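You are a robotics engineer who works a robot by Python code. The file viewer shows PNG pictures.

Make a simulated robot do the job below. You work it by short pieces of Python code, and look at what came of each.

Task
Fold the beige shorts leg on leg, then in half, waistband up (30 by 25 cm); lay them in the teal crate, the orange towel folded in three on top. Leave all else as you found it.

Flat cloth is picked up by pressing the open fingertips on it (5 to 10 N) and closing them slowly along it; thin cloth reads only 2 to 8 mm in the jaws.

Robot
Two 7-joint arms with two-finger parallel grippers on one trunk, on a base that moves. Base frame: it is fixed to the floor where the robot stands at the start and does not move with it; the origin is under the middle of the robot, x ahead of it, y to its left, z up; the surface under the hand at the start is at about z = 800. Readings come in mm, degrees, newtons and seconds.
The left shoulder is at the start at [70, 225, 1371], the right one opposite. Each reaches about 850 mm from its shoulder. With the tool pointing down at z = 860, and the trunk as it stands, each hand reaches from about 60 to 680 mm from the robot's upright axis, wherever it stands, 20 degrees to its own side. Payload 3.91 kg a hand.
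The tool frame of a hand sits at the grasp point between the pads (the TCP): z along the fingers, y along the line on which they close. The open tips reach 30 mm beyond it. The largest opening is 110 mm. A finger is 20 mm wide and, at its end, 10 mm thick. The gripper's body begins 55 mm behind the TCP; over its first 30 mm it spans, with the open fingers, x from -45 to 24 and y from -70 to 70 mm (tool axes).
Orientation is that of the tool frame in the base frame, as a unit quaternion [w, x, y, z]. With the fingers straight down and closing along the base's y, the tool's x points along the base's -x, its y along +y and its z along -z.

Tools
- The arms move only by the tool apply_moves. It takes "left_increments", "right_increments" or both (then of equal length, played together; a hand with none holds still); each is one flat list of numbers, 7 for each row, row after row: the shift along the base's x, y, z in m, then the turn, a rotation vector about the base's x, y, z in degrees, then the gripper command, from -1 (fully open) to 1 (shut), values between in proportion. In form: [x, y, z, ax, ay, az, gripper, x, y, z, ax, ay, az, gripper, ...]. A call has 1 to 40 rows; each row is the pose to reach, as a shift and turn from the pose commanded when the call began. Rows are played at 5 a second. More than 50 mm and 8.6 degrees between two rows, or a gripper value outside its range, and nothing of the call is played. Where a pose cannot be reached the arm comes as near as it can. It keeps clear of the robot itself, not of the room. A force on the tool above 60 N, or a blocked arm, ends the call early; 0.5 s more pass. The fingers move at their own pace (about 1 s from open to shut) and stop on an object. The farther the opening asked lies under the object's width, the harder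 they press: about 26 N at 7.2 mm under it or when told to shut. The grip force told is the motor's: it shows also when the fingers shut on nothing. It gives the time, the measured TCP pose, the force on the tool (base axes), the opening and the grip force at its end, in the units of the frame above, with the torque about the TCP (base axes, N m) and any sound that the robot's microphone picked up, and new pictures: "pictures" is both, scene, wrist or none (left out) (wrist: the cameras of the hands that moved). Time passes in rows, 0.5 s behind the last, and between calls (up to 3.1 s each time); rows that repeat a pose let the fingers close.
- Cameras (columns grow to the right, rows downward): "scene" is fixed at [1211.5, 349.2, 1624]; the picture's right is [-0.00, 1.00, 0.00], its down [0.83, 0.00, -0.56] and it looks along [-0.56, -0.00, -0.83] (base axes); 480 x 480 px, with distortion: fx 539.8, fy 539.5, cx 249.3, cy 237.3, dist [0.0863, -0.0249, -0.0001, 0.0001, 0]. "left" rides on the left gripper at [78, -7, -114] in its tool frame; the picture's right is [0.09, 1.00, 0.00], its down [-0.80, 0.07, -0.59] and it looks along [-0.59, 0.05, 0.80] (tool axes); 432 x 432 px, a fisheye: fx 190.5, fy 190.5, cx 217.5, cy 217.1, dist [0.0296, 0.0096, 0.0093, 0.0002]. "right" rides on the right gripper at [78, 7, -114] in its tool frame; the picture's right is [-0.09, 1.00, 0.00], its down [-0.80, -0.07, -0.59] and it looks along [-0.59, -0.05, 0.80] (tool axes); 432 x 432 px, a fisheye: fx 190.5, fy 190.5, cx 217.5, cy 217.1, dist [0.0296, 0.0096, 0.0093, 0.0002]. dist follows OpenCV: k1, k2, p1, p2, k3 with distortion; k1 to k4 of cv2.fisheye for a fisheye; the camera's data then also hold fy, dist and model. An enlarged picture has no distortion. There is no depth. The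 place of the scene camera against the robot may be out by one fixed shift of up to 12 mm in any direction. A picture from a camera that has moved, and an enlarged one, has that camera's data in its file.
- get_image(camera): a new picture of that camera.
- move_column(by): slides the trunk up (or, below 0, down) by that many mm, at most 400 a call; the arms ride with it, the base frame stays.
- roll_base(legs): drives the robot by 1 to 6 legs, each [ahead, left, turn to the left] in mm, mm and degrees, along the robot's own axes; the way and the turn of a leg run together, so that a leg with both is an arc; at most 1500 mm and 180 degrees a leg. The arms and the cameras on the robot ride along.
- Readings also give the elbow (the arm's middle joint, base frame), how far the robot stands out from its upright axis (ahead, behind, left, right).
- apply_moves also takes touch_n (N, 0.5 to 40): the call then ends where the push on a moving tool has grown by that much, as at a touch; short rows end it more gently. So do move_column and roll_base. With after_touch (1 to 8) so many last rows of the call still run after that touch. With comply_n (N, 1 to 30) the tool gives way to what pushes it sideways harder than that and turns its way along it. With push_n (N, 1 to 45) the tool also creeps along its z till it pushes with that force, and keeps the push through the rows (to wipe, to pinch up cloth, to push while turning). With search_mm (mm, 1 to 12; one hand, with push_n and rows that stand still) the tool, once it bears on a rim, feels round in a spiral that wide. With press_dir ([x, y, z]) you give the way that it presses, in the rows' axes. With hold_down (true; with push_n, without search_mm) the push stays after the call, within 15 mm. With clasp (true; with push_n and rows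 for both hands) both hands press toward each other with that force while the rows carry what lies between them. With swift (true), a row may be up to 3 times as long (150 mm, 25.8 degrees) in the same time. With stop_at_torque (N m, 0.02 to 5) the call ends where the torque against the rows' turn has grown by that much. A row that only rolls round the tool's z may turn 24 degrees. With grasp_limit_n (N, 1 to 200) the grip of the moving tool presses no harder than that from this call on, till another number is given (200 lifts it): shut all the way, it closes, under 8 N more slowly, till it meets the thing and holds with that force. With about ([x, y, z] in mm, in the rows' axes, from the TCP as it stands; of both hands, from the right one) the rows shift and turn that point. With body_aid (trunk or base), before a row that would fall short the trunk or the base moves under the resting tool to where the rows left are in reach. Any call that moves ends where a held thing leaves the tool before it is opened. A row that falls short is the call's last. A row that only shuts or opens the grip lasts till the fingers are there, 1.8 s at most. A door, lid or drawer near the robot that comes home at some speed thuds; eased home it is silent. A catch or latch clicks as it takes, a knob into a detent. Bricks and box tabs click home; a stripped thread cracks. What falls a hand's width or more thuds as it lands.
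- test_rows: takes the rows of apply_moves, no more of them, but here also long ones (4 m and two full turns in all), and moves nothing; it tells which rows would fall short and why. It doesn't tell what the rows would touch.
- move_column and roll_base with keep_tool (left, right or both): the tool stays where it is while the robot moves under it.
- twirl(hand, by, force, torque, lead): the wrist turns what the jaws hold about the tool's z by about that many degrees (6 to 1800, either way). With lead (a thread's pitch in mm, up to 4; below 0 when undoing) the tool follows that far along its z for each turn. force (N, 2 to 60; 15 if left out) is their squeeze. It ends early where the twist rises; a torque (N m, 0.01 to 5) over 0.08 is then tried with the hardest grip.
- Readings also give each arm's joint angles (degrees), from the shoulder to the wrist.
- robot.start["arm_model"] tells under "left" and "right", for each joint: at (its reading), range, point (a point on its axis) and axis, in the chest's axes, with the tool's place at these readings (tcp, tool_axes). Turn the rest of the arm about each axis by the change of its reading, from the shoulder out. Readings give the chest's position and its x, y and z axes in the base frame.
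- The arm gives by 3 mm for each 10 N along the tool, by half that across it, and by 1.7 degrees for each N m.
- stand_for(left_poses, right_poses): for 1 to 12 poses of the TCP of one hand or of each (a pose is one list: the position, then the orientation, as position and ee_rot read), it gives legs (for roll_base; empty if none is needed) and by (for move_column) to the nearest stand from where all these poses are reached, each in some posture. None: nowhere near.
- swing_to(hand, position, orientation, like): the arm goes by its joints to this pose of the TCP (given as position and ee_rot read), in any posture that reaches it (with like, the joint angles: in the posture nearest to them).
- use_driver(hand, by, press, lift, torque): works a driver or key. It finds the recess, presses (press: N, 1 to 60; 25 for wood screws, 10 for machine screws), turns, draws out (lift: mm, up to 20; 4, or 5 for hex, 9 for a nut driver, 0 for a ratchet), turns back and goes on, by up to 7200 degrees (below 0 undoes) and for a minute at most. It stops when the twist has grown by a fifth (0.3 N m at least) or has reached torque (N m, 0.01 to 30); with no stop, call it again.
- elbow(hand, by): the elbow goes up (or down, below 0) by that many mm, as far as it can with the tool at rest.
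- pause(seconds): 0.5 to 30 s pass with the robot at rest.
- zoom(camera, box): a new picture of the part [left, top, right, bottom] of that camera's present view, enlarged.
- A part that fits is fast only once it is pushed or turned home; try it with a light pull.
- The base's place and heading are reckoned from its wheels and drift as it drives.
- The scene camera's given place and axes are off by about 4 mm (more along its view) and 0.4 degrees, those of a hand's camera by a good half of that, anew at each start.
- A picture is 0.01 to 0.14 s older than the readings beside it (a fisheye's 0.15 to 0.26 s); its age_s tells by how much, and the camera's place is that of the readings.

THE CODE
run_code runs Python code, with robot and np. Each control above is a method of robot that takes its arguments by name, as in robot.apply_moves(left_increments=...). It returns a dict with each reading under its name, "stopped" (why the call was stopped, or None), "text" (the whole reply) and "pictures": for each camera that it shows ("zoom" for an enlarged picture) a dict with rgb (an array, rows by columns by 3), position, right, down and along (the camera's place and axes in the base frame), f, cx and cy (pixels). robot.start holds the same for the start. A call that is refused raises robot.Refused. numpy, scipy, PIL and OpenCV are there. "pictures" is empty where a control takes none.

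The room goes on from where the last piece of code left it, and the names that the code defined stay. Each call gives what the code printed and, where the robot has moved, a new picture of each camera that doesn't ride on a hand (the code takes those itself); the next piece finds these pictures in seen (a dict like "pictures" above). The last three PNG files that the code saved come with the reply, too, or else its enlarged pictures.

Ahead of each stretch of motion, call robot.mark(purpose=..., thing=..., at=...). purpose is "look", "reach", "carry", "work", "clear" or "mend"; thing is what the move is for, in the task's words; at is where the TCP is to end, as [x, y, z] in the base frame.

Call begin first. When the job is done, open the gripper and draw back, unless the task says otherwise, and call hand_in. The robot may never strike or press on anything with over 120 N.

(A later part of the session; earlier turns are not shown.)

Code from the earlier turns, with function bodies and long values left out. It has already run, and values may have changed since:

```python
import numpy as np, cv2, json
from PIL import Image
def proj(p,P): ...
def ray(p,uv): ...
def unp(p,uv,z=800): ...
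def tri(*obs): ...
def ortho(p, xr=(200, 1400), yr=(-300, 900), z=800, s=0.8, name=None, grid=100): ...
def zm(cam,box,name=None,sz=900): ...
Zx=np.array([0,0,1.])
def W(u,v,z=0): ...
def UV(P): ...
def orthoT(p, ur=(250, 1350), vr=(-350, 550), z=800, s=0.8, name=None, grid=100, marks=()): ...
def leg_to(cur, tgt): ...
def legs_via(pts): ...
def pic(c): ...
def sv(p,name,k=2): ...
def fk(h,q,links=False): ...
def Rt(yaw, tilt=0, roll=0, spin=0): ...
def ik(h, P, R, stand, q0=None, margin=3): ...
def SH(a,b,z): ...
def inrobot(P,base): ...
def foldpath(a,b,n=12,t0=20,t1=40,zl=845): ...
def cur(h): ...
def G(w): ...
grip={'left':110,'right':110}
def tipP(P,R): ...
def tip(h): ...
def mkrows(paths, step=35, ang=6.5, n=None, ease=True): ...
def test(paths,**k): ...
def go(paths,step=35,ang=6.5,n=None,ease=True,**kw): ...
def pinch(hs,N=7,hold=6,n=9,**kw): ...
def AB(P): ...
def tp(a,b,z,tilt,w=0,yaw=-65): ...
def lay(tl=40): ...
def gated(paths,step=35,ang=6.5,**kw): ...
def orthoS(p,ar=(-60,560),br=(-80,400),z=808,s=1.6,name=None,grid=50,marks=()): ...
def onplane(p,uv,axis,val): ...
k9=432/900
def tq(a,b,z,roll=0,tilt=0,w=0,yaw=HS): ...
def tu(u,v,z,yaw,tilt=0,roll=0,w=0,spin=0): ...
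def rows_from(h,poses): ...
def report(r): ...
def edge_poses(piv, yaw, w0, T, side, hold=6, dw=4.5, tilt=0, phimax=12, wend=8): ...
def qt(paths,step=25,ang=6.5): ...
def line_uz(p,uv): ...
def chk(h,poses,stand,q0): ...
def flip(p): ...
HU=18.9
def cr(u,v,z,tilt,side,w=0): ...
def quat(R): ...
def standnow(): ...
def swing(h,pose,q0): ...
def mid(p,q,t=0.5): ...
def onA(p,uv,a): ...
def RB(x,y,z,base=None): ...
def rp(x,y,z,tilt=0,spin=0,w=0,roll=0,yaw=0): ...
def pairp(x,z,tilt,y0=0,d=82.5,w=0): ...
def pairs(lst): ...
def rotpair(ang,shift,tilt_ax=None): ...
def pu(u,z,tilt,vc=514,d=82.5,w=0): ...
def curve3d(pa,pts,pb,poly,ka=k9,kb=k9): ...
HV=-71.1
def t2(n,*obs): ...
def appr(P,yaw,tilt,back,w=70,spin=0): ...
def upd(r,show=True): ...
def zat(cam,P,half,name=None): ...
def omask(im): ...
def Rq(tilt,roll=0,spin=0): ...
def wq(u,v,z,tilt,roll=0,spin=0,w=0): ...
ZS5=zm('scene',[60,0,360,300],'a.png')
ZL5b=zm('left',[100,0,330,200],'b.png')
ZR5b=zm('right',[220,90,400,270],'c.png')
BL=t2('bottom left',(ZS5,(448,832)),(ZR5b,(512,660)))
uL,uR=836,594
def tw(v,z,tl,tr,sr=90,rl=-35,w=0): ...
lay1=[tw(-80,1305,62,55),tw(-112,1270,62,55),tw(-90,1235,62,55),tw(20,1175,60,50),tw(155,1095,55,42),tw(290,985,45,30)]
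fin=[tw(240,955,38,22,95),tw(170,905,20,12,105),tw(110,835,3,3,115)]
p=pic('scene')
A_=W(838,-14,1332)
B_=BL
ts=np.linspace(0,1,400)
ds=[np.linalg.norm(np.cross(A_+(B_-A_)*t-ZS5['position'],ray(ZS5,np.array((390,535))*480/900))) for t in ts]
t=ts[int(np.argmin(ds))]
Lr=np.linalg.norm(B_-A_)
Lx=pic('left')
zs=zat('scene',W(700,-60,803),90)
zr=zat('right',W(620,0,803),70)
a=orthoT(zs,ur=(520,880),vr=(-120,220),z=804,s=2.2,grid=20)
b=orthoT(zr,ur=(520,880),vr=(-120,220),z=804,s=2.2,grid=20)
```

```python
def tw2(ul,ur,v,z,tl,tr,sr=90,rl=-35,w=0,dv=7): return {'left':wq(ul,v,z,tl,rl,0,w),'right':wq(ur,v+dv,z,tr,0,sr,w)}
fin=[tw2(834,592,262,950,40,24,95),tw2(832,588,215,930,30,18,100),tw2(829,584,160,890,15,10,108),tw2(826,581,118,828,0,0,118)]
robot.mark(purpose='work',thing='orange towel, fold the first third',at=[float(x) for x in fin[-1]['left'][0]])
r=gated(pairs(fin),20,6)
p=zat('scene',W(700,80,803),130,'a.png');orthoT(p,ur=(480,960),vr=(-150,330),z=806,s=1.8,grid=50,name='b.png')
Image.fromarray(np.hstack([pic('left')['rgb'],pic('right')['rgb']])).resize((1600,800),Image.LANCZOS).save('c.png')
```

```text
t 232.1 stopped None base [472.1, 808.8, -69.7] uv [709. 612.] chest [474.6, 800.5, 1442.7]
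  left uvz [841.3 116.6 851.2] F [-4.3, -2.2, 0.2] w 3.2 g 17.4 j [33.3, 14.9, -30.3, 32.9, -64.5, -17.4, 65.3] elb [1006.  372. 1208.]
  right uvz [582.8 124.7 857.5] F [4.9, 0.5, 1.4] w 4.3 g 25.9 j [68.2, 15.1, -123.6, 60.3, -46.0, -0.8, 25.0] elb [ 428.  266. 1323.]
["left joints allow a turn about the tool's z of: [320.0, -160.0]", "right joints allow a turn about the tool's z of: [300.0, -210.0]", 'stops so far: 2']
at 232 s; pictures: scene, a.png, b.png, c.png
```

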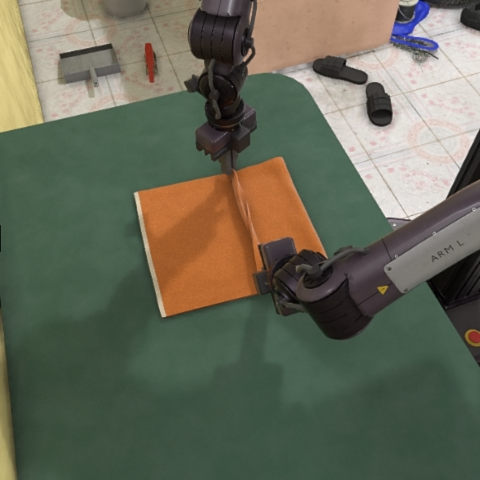

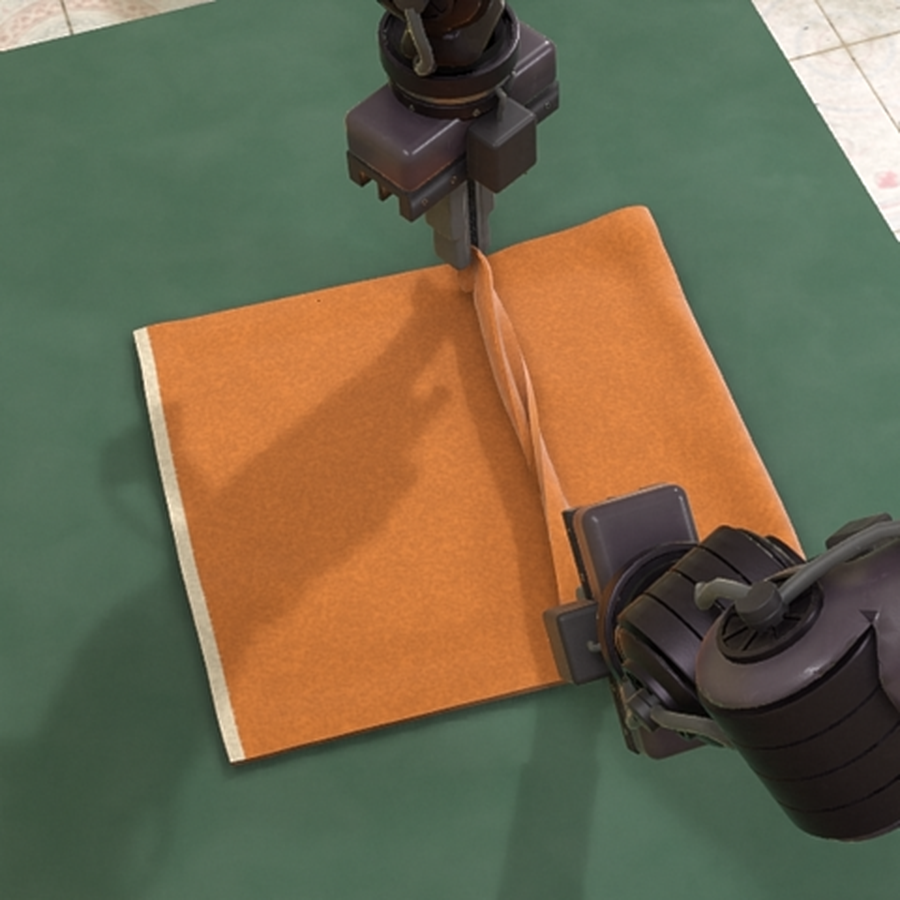

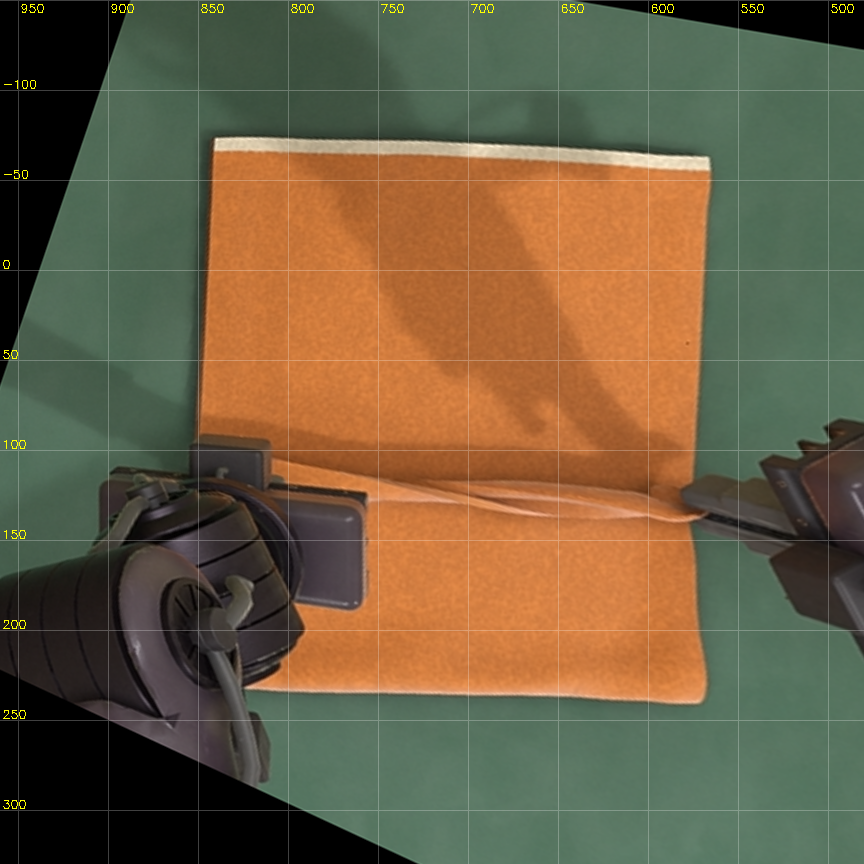

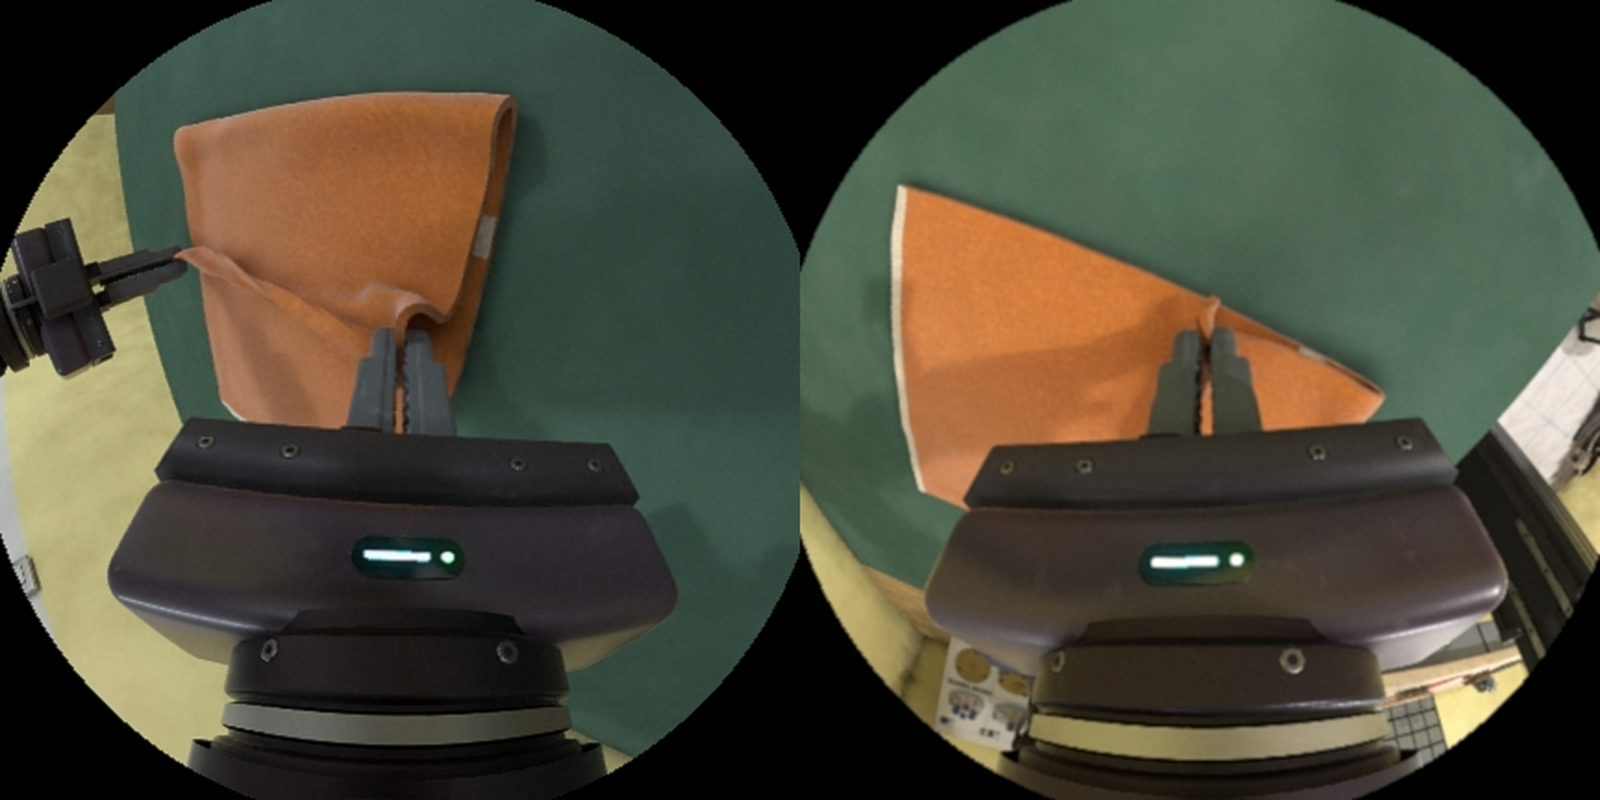

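```python
YT=HU-2.4
def pf(u,v,z,roll=0,w=0,left=False):
    p=tu(u,v,z,YT,0,roll,w);return flip(p) if left else p
rel={'left':[wq(826,124,826,0,-35,0,22),wq(832,105,845,0,-28,-10,40),pf(806,18,980,4,42,True)],
     'right':[wq(581,130,826,0,0,116,22),wq(579,100,834,0,0,105,36),pf(585,28,980,4,42)]}
robot.mark(purpose='reach',thing='orange towel, far corners',at=[float(x) for x in W(806,-52,833)])
r=gated(rel,24,7)
if r:
    upd(robot.roll_base(legs=legs_via([(705,542,HV)])))
    upd(robot.move_column(by=-125))
p=zat('scene',W(700,80,803),130,'a.png')
a=orthoT(pic('left'),ur=(680,900),vr=(-150,280),z=804,s=2,grid=20);b=orthoT(pic('right'),ur=(500,720),vr=(-150,280),z=804,s=2,grid=20)
c=orthoT(p,ur=(500,900),vr=(-150,280),z=806,s=2,grid=20)
Image.fromarray(np.hstack([a,b,c])).save('b.png')
```

```text
t 237.3 stopped None base [472.1, 808.8, -69.7] uv [709. 612.] chest [474.0, 799.7, 1441.8]
  left uvz [ 806.9   13.6 1009.9] F [2.0, -0.9, -1.2] w 42.0 g 0.1 j [68.0, -2.4, -60.9, 17.3, -78.9, -33.2, 8.2] elb [ 911.  264. 1339.]
  right uvz [ 582.5   25.9 1010.1] F [0.3, -0.1, 0.7] w 41.9 g 0.0 j [81.2, 11.4, -112.4, 48.5, -69.2, 11.1, 43.6] elb [ 450.  242. 1389.]
["left joints allow a turn about the tool's z of: [230.0, -290.0]", "right joints allow a turn about the tool's z of: [150.0, -240.0]", 'stops so far: 2']
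t 239.1 stopped None base [492.0, 738.4, -71.0] uv [705. 539.] chest [494.0, 730.7, 1441.8]
  left uvz [ 788.1  -60.9 1009.3] F [1.6, -1.3, 1.2] w 42.0 g 0.1 j [68.2, -2.9, -60.8, 16.3, -78.7, -33.1, 7.7] elb [ 896.  189. 1340.]
  right uvz [ 564.7  -41.6 1009.1] F [-0.7, -1.0, 1.4] w 41.9 g 0.1 j [81.1, 11.3, -112.4, 48.2, -69.3, 11.5, 43.3] elb [ 438.  179. 1388.]
t 241.2 stopped None base [492.0, 738.5, -71.0] uv [705. 539.] chest [493.0, 733.4, 1316.9]
  left uvz [788.6 -59.1 885.8] F [1.6, -0.9, -0.3] w 42.0 g 0.1 j [68.4, -3.0, -61.0, 16.0, -78.6, -32.9, 7.5] elb [ 896.  189. 1216.]
  right uvz [564.9 -40.2 885.5] F [0.1, 0.7, 1.6] w 41.9 g 0.1 j [81.2, 11.2, -112.5, 48.0, -69.2, 11.7, 43.4] elb [ 438.  179. 1264.]
at 241 s; pictures: scene, a.png, b.png
```

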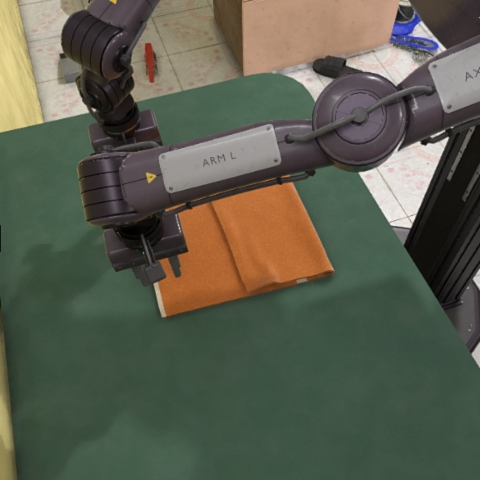

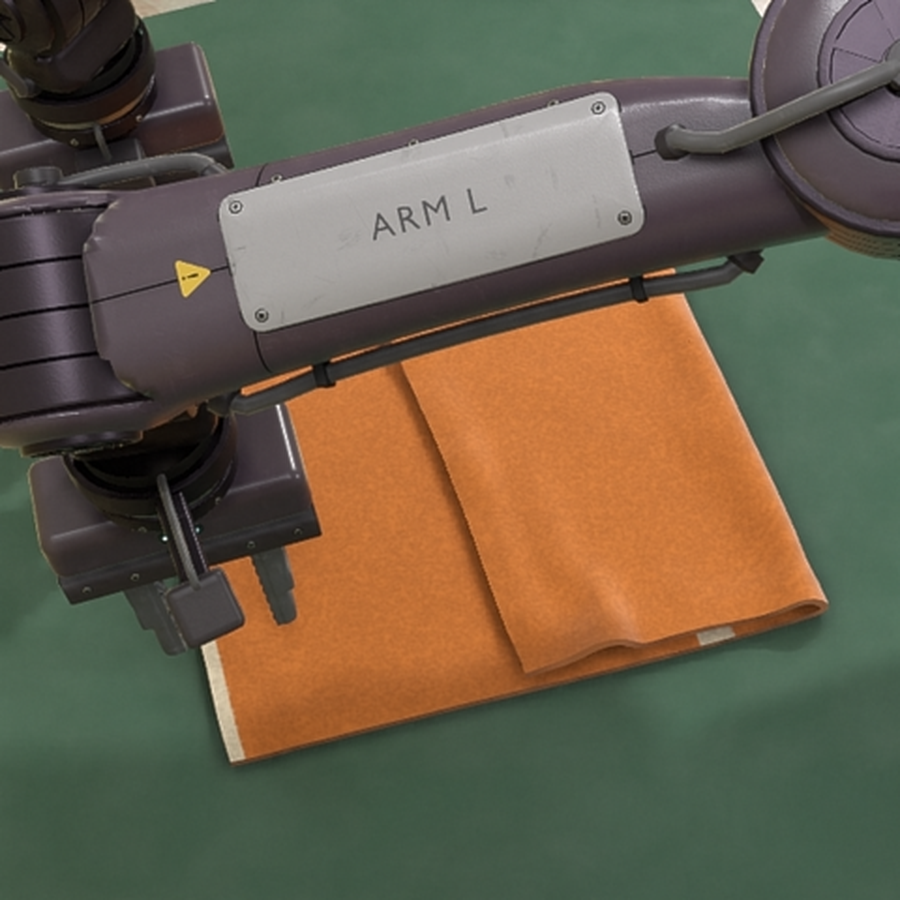

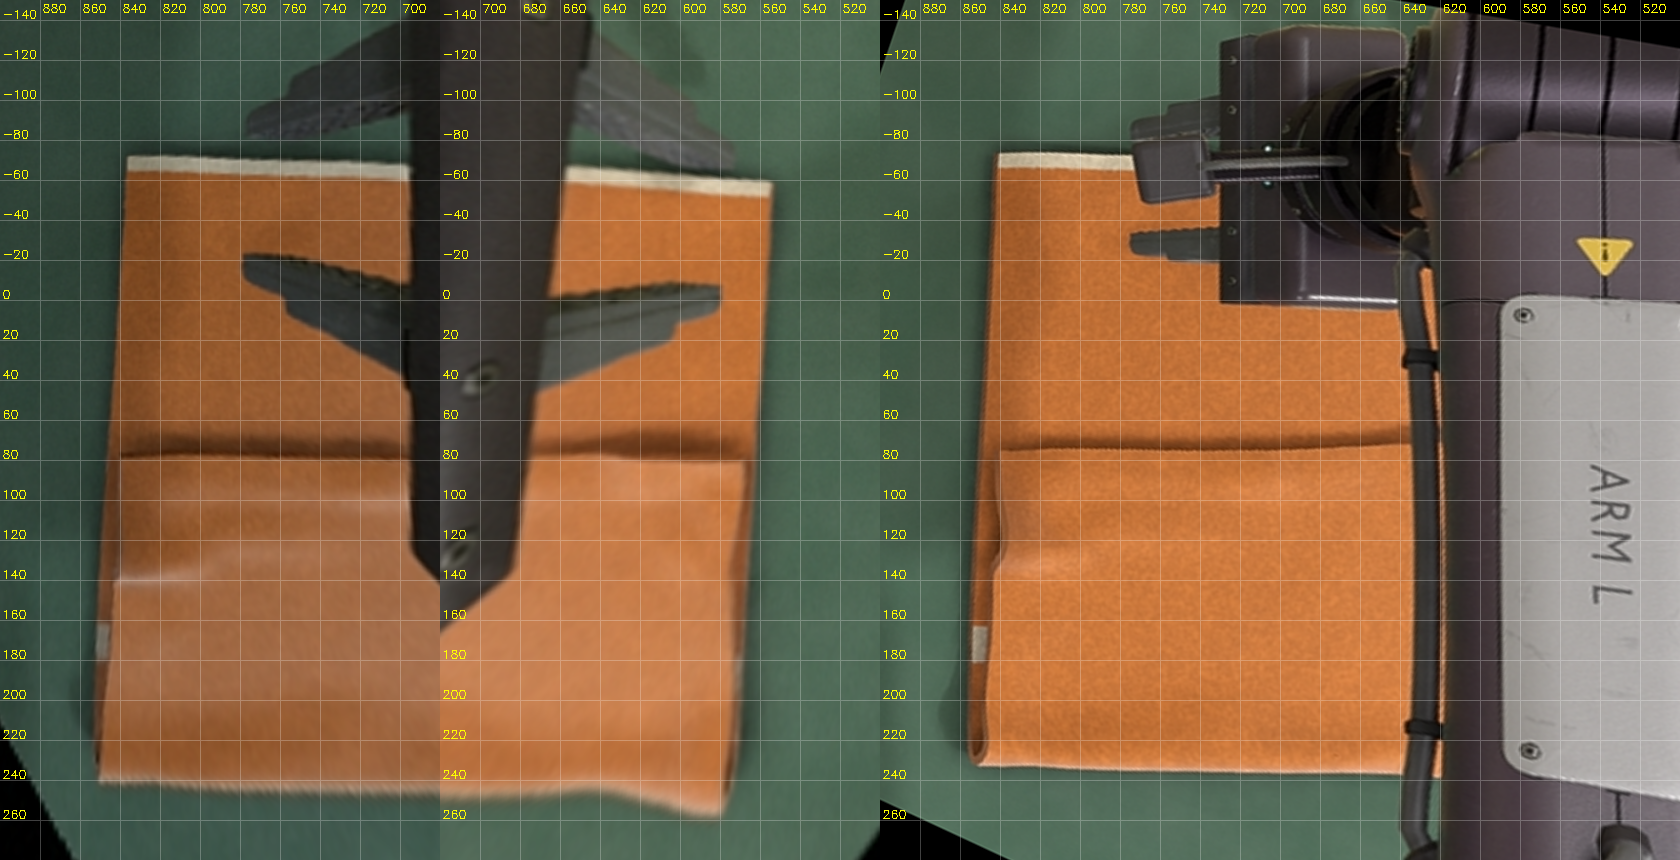

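```python
psR=edge_poses(W(584,-24,809),YT,42,3.5,+1,hold=5,phimax=10,wend=7,dw=4.2)
psL=[flip(p) for p in edge_poses(W(808,-35,809),YT,42,3.5,+1,hold=5,phimax=10,wend=7,dw=4.2)]
print(qt({'right':[psR[0],psR[-1]],'left':[psL[0],psL[-1]]}))
r=gated({'right':[psR[0]],'left':[psL[0]]},step=18)
if r:
    robot.mark(purpose='work',thing='orange towel, grip the far edge',at=[float(x) for x in psL[-1][0]-6*Zx])
    r=robot.apply_moves(right_increments=rows_from('right',psR),left_increments=rows_from('left',psL),push_n=7);grip['right']=0;grip['left']=0;report(r)
    print(UV(tip('right')),UV(tip('left')))
a=zm('left',[150,100,290,240]);b=zm('right',[150,100,290,240])
Image.fromarray(np.hstack([a['rgb'],b['rgb']])).resize((1500,750),Image.LANCZOS).save('a.png')
```

```text
OK
t 242.7 stopped None base [492.0, 738.5, -71.0] uv [705. 539.] chest [493.3, 733.3, 1317.2]
  left uvz [807.1 -57.2 836.3] F [1.5, 0.5, 1.4] w 42.1 g 0.0 j [63.9, -3.9, -49.0, 8.0, -66.8, -42.2, -7.8] elb [ 893.  197. 1198.]
  right uvz [583.5 -48.9 836.8] F [0.0, 0.0, 1.5] w 41.9 g 0.2 j [74.3, 0.5, -117.5, 29.7, -64.8, 17.0, 38.6] elb [ 494.  185. 1227.]
["left joints allow a turn about the tool's z of: [160.0, -180.0]", "right joints allow a turn about the tool's z of: [160.0, -230.0]", 'stops so far: 2']
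t 246.8 stopped None base [492.0, 738.4, -71.0] uv [705. 539.] chest [492.8, 733.9, 1317.2]
  left uvz [805.7 -44.5 833.4] F [-1.2, -2.0, 7.2] w 4.7 g 26.6 j [63.7, -5.9, -27.5, 1.3, -57.0, -60.8, -25.1] elb [ 888.  196. 1201.]
  right uvz [583.7 -34.8 832.3] F [1.6, -3.8, 7.5] w 5.8 g 17.8 j [71.3, -7.6, -129.3, 15.8, -67.1, 33.3, 35.4] elb [ 533.  196. 1211.]
['stops so far: 2']
[584.1096001  -29.8780856  802.71686402] [805.97927957 -39.36094017 803.8425095 ]
at 247 s; pictures: scene, a.png
```

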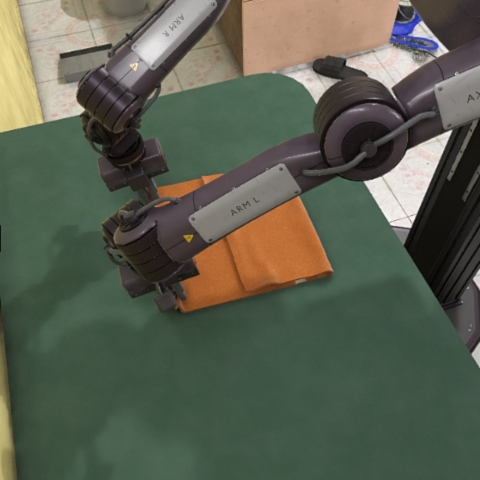

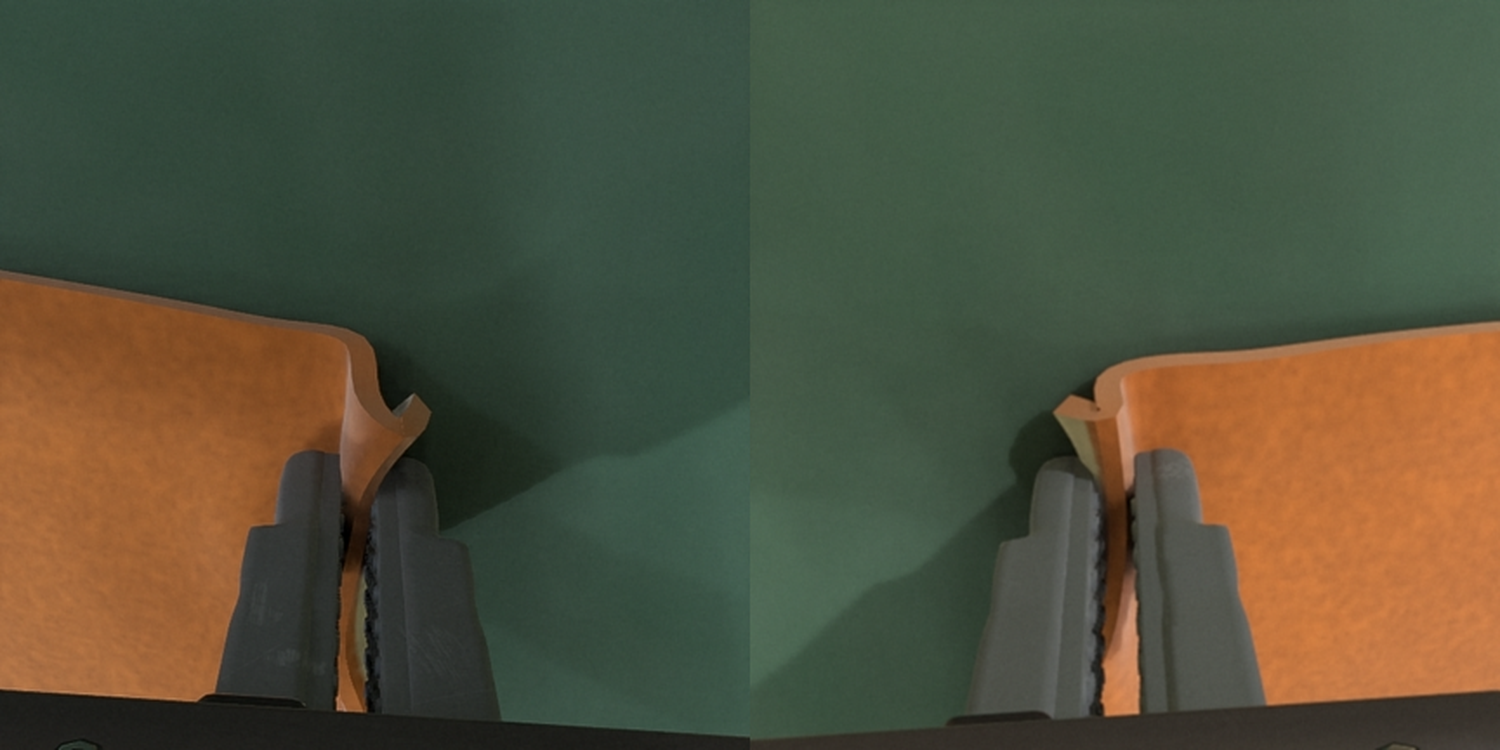

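```python
def pp(du,v,z,roll,w=0,dv=0): return {'left':pf(806+du,v,z,roll,w,True),'right':pf(584+du,v+dv,z,roll,w)}
arc=[pp(0,-32,830,6,0,9),pp(1,-5,872,0,0,7),pp(3,45,902,-8,0,4),pp(5,100,902,-18,0,1),pp(7,145,868,-28,0,-1),pp(8,166,830,-33,0,-3)]
robot.mark(purpose='work',thing='orange towel, fold the last third',at=[float(x) for x in arc[-1]['left'][0]])
r=gated(pairs(arc),18,6)
if r:
    out=[pp(8,174,828,-30,24,-3),pp(9,212,828,-18,30,-3),pp(9,215,880,-5,50,-3),pp(0,110,915,5,66,0)]
    robot.mark(purpose='clear',thing='orange towel, folded',at=[float(x) for x in out[-1]['left'][0]])
    r=gated(pairs(out),22,6)
p=zat('scene',W(700,150,803),110,'a.png')
a=orthoT(pic('left'),ur=(660,900),vr=(20,300),z=812,s=3,grid=20);b=orthoT(pic('right'),ur=(520,760),vr=(20,300),z=812,s=3,grid=20)
Image.fromarray(np.hstack([a,b])).save('b.png')
```

```text
t 253.5 stopped None base [492.0, 738.5, -71.0] uv [705. 539.] chest [492.7, 736.6, 1316.8]
  left uvz [817.8 186.2 852.8] F [2.3, -2.6, -0.6] w 4.3 g 25.9 j [15.6, 48.7, -79.8, 119.4, 24.6, -66.1, -31.4] elb [1141.  409. 1113.]
  right uvz [592.7 182.5 855.3] F [-1.8, -2.1, -0.9] w 4.4 g 25.3 j [69.6, 34.0, -121.5, 117.2, -45.0, -65.6, 70.8] elb [ 325.  233. 1217.]
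["left joints allow a turn about the tool's z of: [260.0, -200.0]", "right joints allow a turn about the tool's z of: [280.0, -280.0]", 'stops so far: 2']
NOT RUN: left hand would fall short: row 14 (row 14: joint 6 at its end (1 is at the shoulder); short by 10.0 mm and 1.0 degrees; another posture of the arm reaches the last pose; with body_aid the robot looks for a place from which the rows are in reach)
at 254 s; pictures: scene, a.png, b.png
```

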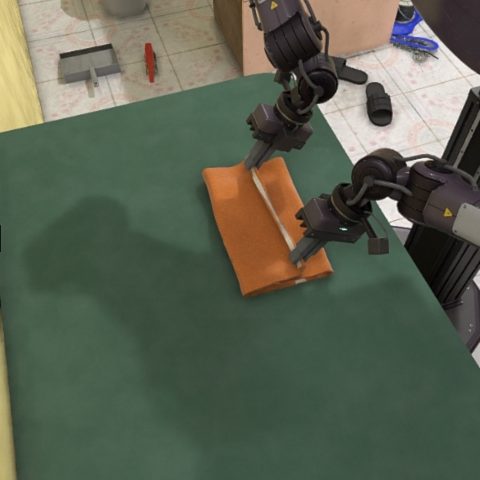

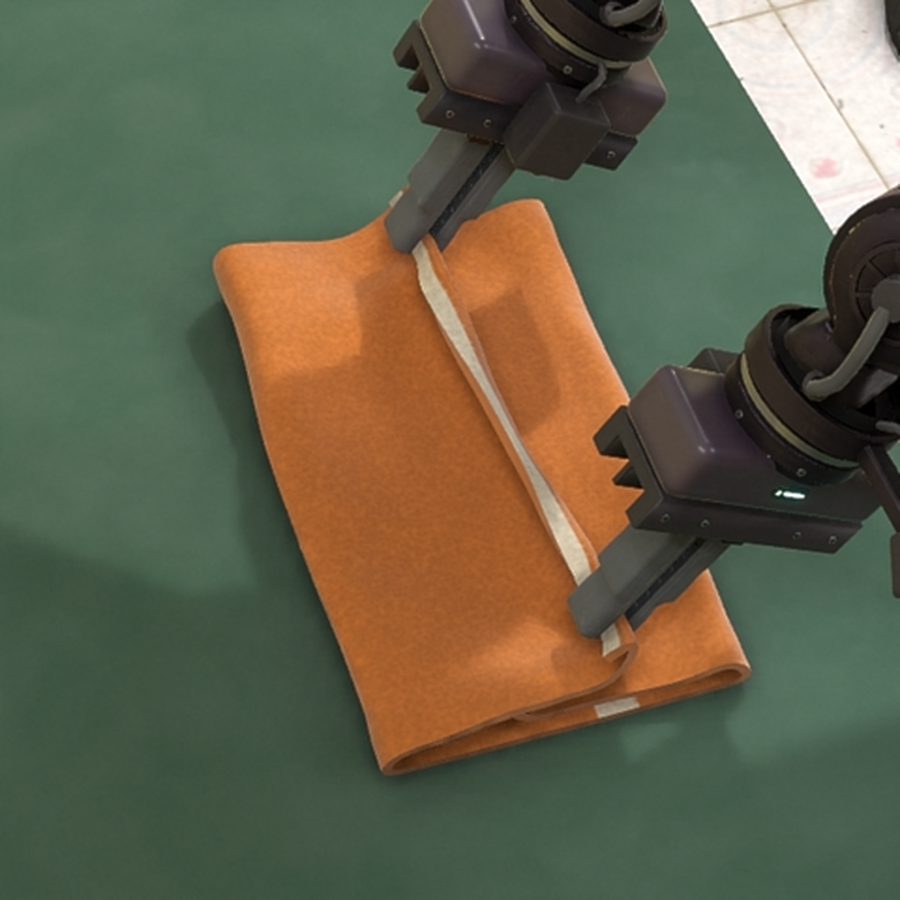

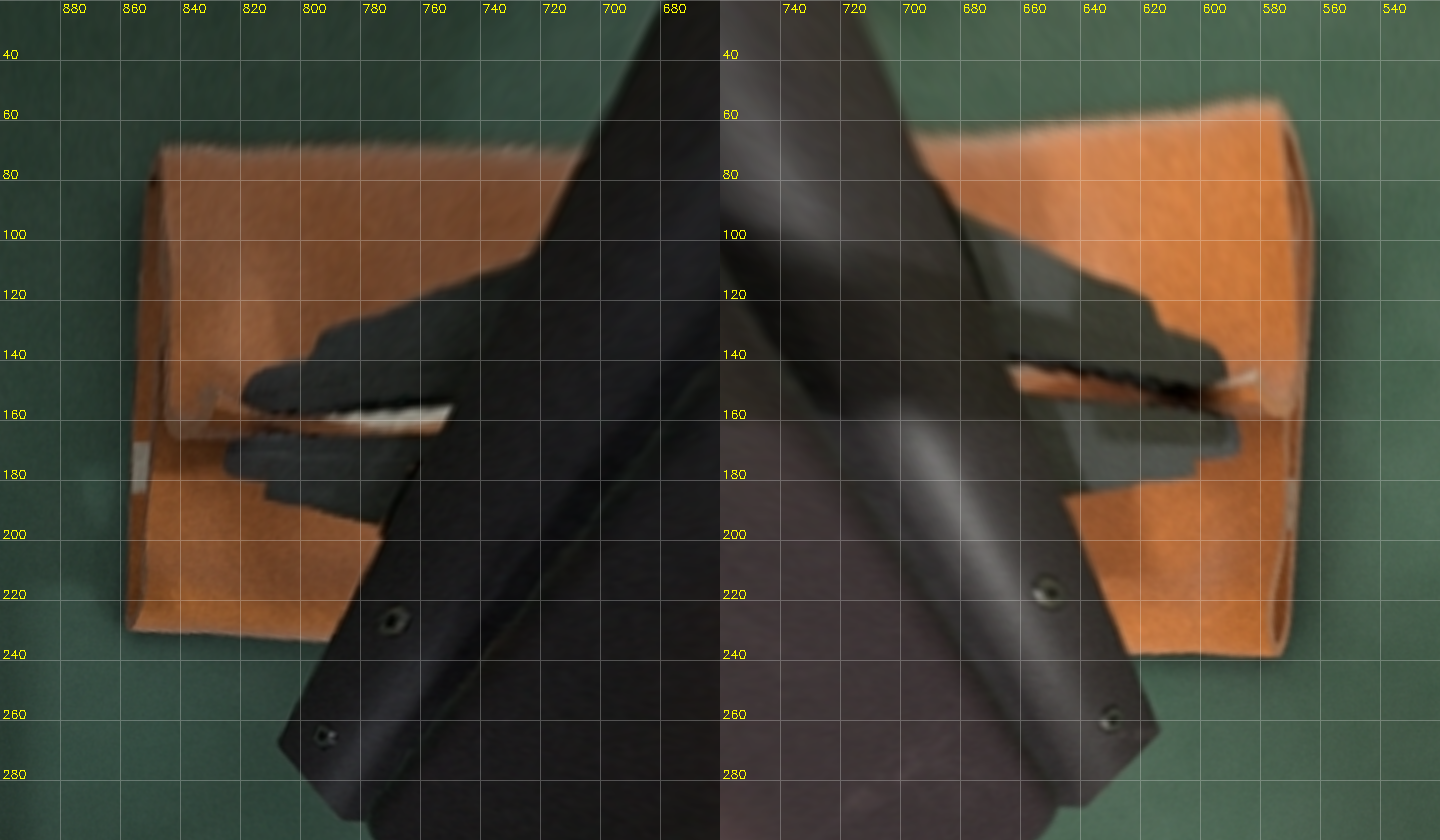

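```python
out=[pp(8,174,828,-30,24,-3),pp(9,212,828,-20,30,-3),pp(9,210,872,-14,50,-3),pp(0,100,890,-2,60,0)]
r=gated(pairs(out),22,6)
p=zat('scene',W(700,150,803),110,'a.png')
a=orthoT(pic('left'),ur=(660,900),vr=(20,300),z=812,s=3,grid=20);b=orthoT(pic('right'),ur=(520,760),vr=(20,300),z=812,s=3,grid=20)
Image.fromarray(np.hstack([a,b])).save('b.png')
a=zat('left',W(850,150,810),75);b=zat('right',W(570,150,810),75)
Image.fromarray(np.hstack([a['rgb'],b['rgb']])).resize((1500,750),Image.LANCZOS).save('c.png')
```

```text
t 257.4 stopped None base [492.0, 738.5, -71.0] uv [705. 539.] chest [492.1, 735.4, 1316.9]
  left uvz [806.7 101.  919.7] F [0.8, -0.1, 0.9] w 60.2 g 0.1 j [1.2, -5.9, -11.2, 105.5, -21.4, -106.7, -60.5] elb [ 894.  445. 1020.]
  right uvz [583.4 101.5 919.7] F [-0.7, -0.5, 0.6] w 59.4 g 0.1 j [78.9, 33.8, -101.1, 100.2, -73.4, -14.6, 67.5] elb [ 328.  217. 1263.]
["left joints allow a turn about the tool's z of: [20.0, -30.0]", "right joints allow a turn about the tool's z of: [110.0, -260.0]", 'stops so far: 2']
at 257 s; pictures: scene, a.png, b.png, c.png
```

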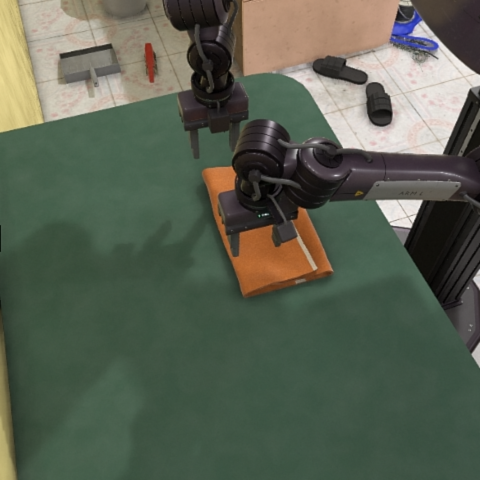

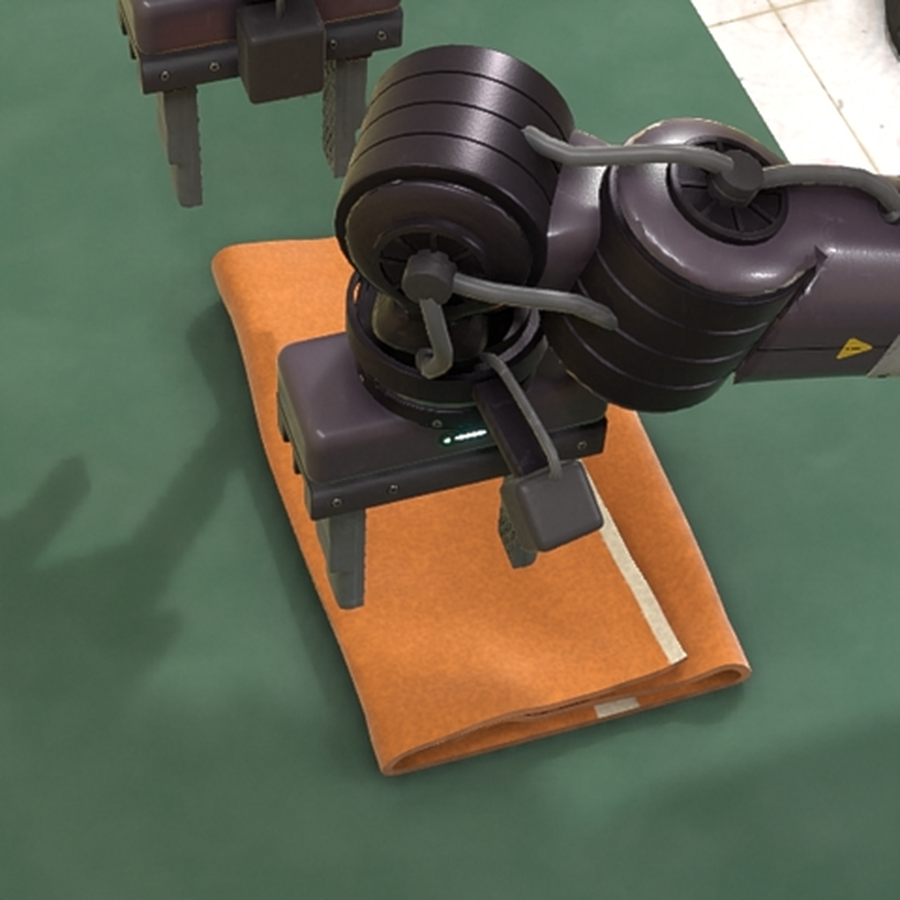

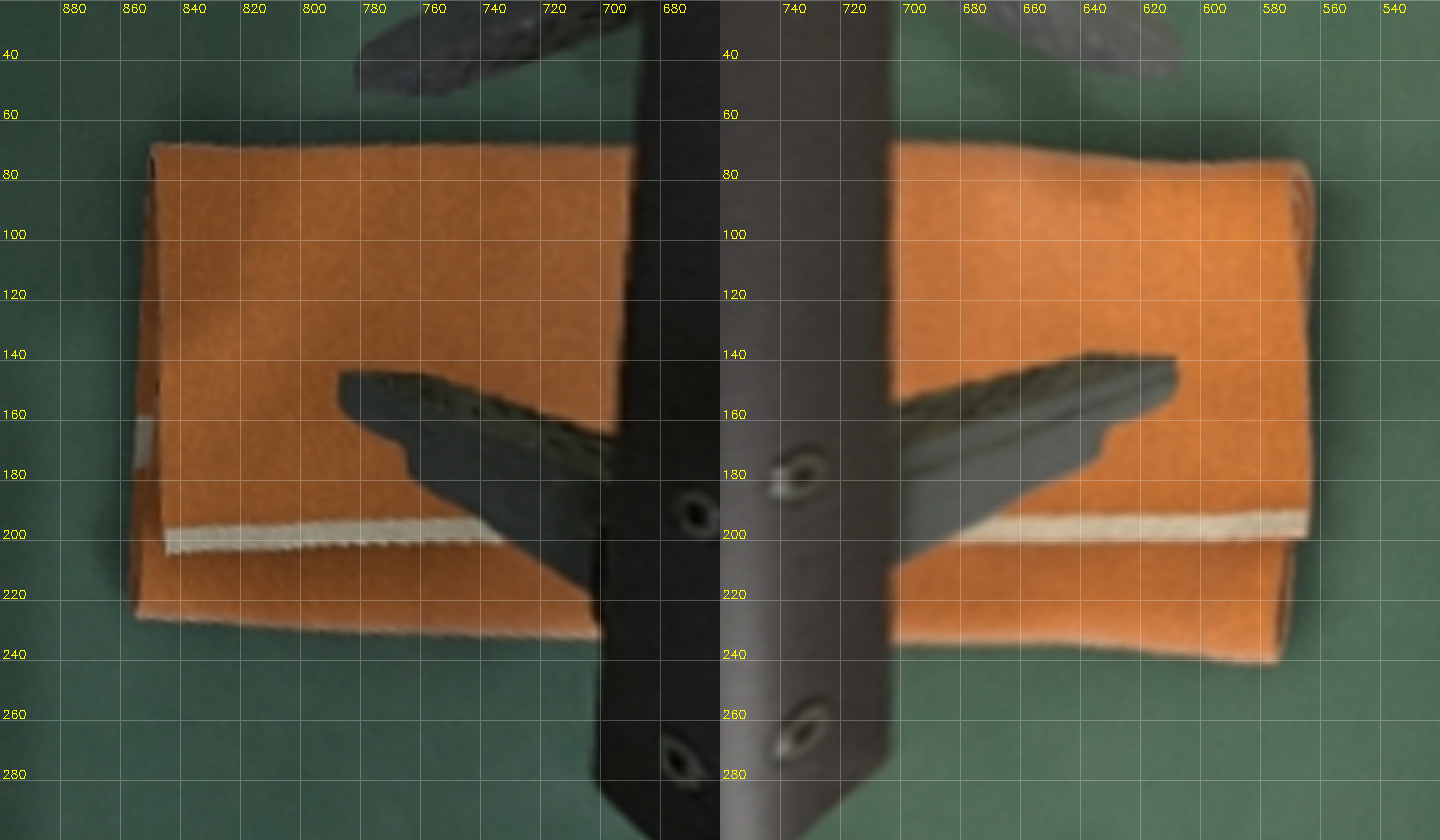

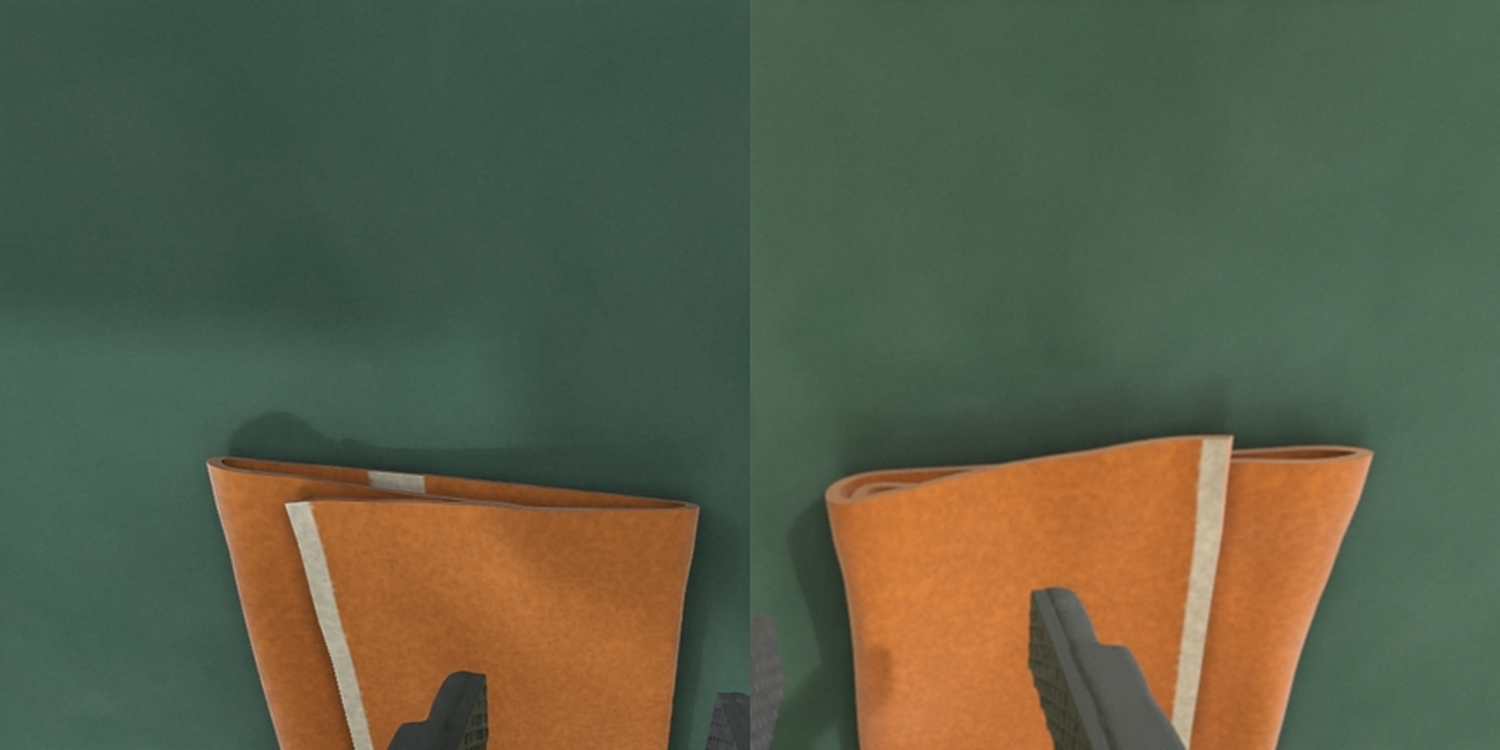

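```python
zat('right',W(568,95,815),36,'a.png');zat('scene',W(600,90,815),40,'b.png')
```

```text
at 257 s; pictures: a.png, b.png
```

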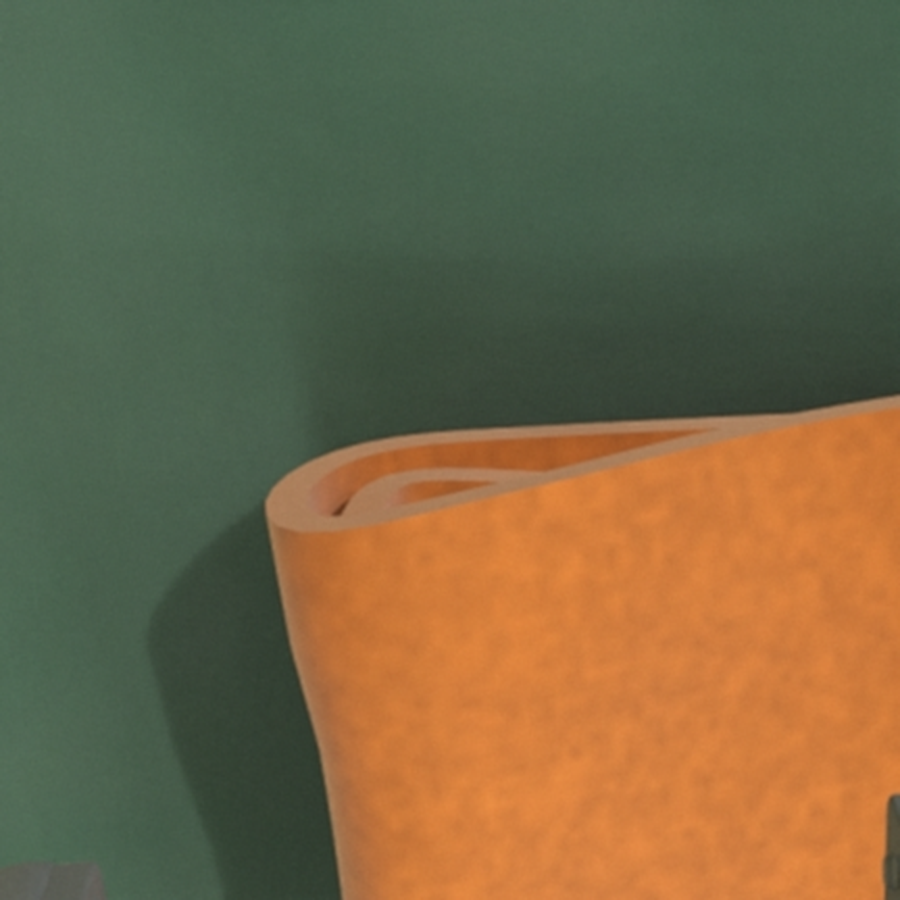

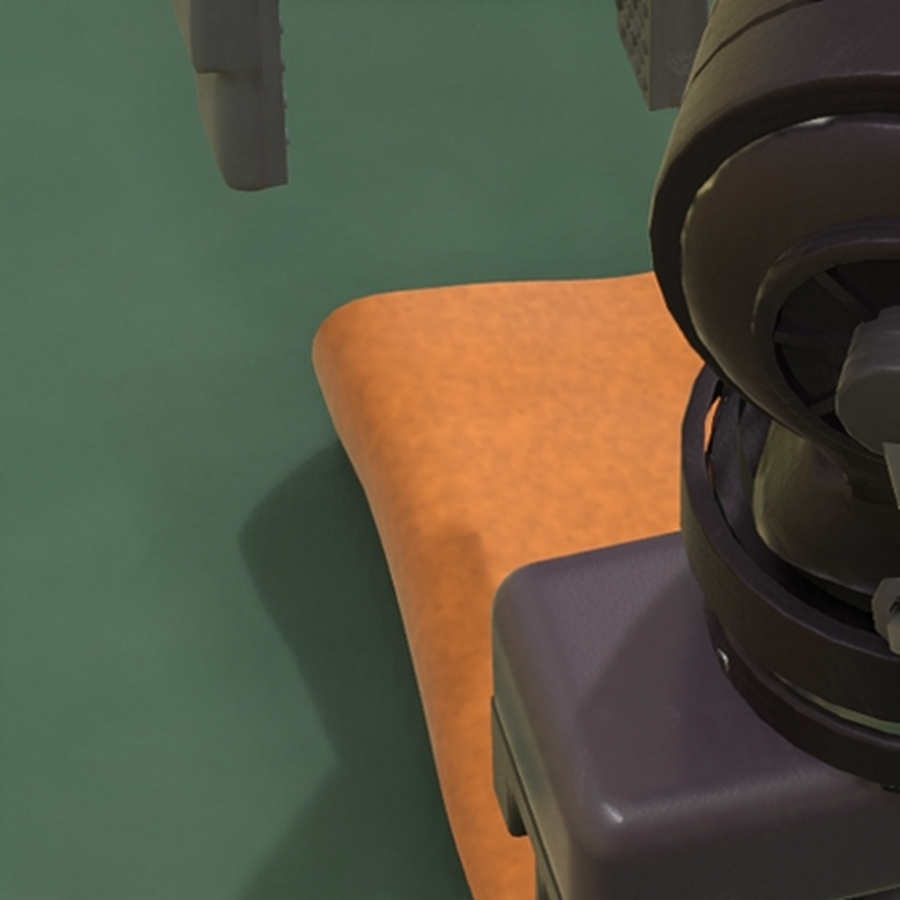

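```python
YT=HU-1
psR=edge_poses(W(618,119,817),YT,54,8.5,+1,hold=7,phimax=15,wend=13,dw=4.5)
psL=[flip(p) for p in edge_poses(W(803,115,817),YT,54,8.5,+1,hold=7,phimax=15,wend=13,dw=4.5)]
print(qt({'right':[psR[0],psR[-1]],'left':[psL[0],psL[-1]]}))
robot.mark(purpose='reach',thing='folded towel, fold edge',at=[float(x) for x in psL[0][0]-8*Zx])
r=gated({'right':[psR[0]],'left':[psL[0]]},step=18)
if r:
    robot.mark(purpose='work',thing='folded towel, grip the fold edge',at=[float(x) for x in psL[-1][0]-8*Zx])
    r=robot.apply_moves(right_increments=rows_from('right',psR),left_increments=rows_from('left',psL),push_n=8);grip['right']=0;grip['left']=0;report(r)
    print(UV(tip('right')),UV(tip('left')))
a=zm('left',[130,70,310,250]);b=zm('right',[130,70,310,250])
Image.fromarray(np.hstack([a['rgb'],b['rgb']])).resize((1500,750),Image.LANCZOS).save('a.png')
```

```text
OK
t 259.4 stopped None base [492.0, 738.5, -71.0] uv [705. 539.] chest [492.3, 735.1, 1316.9]
  left uvz [802.5  84.4 843. ] F [0.4, -0.6, 0.1] w 53.2 g 0.1 j [8.1, -6.9, -9.0, 85.0, -19.8, -102.2, -61.0] elb [ 889.  409. 1025.]
  right uvz [617.4  88.8 843. ] F [-1.3, 1.3, 2.1] w 53.4 g 0.1 j [71.5, 19.6, -103.2, 74.9, -70.9, -5.4, 56.5] elb [ 396.  199. 1221.]
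["left joints allow a turn about the tool's z of: [30.0, -40.0]", "right joints allow a turn about the tool's z of: [120.0, -250.0]", 'stops so far: 2']
t 263.6 stopped None base [492.0, 738.4, -71.0] uv [705. 539.] chest [492.3, 734.5, 1316.9]
  left uvz [802.3  98.6 837.6] F [1.0, -6.0, 7.9] w 12.7 g 24.6 j [9.1, -9.1, -6.7, 81.7, -19.4, -107.1, -62.3] elb [ 879.  404. 1028.]
  right uvz [618.6 104.  835.3] F [1.0, -3.1, 9.2] w 13.1 g 26.1 j [70.0, 16.4, -103.0, 69.0, -74.7, 0.2, 54.3] elb [ 412.  198. 1213.]
['stops so far: 2']
[618.62287348 111.6959896  806.29931811] [802.34824062 106.1776678  808.56318752]
at 264 s; pictures: scene, a.png
```

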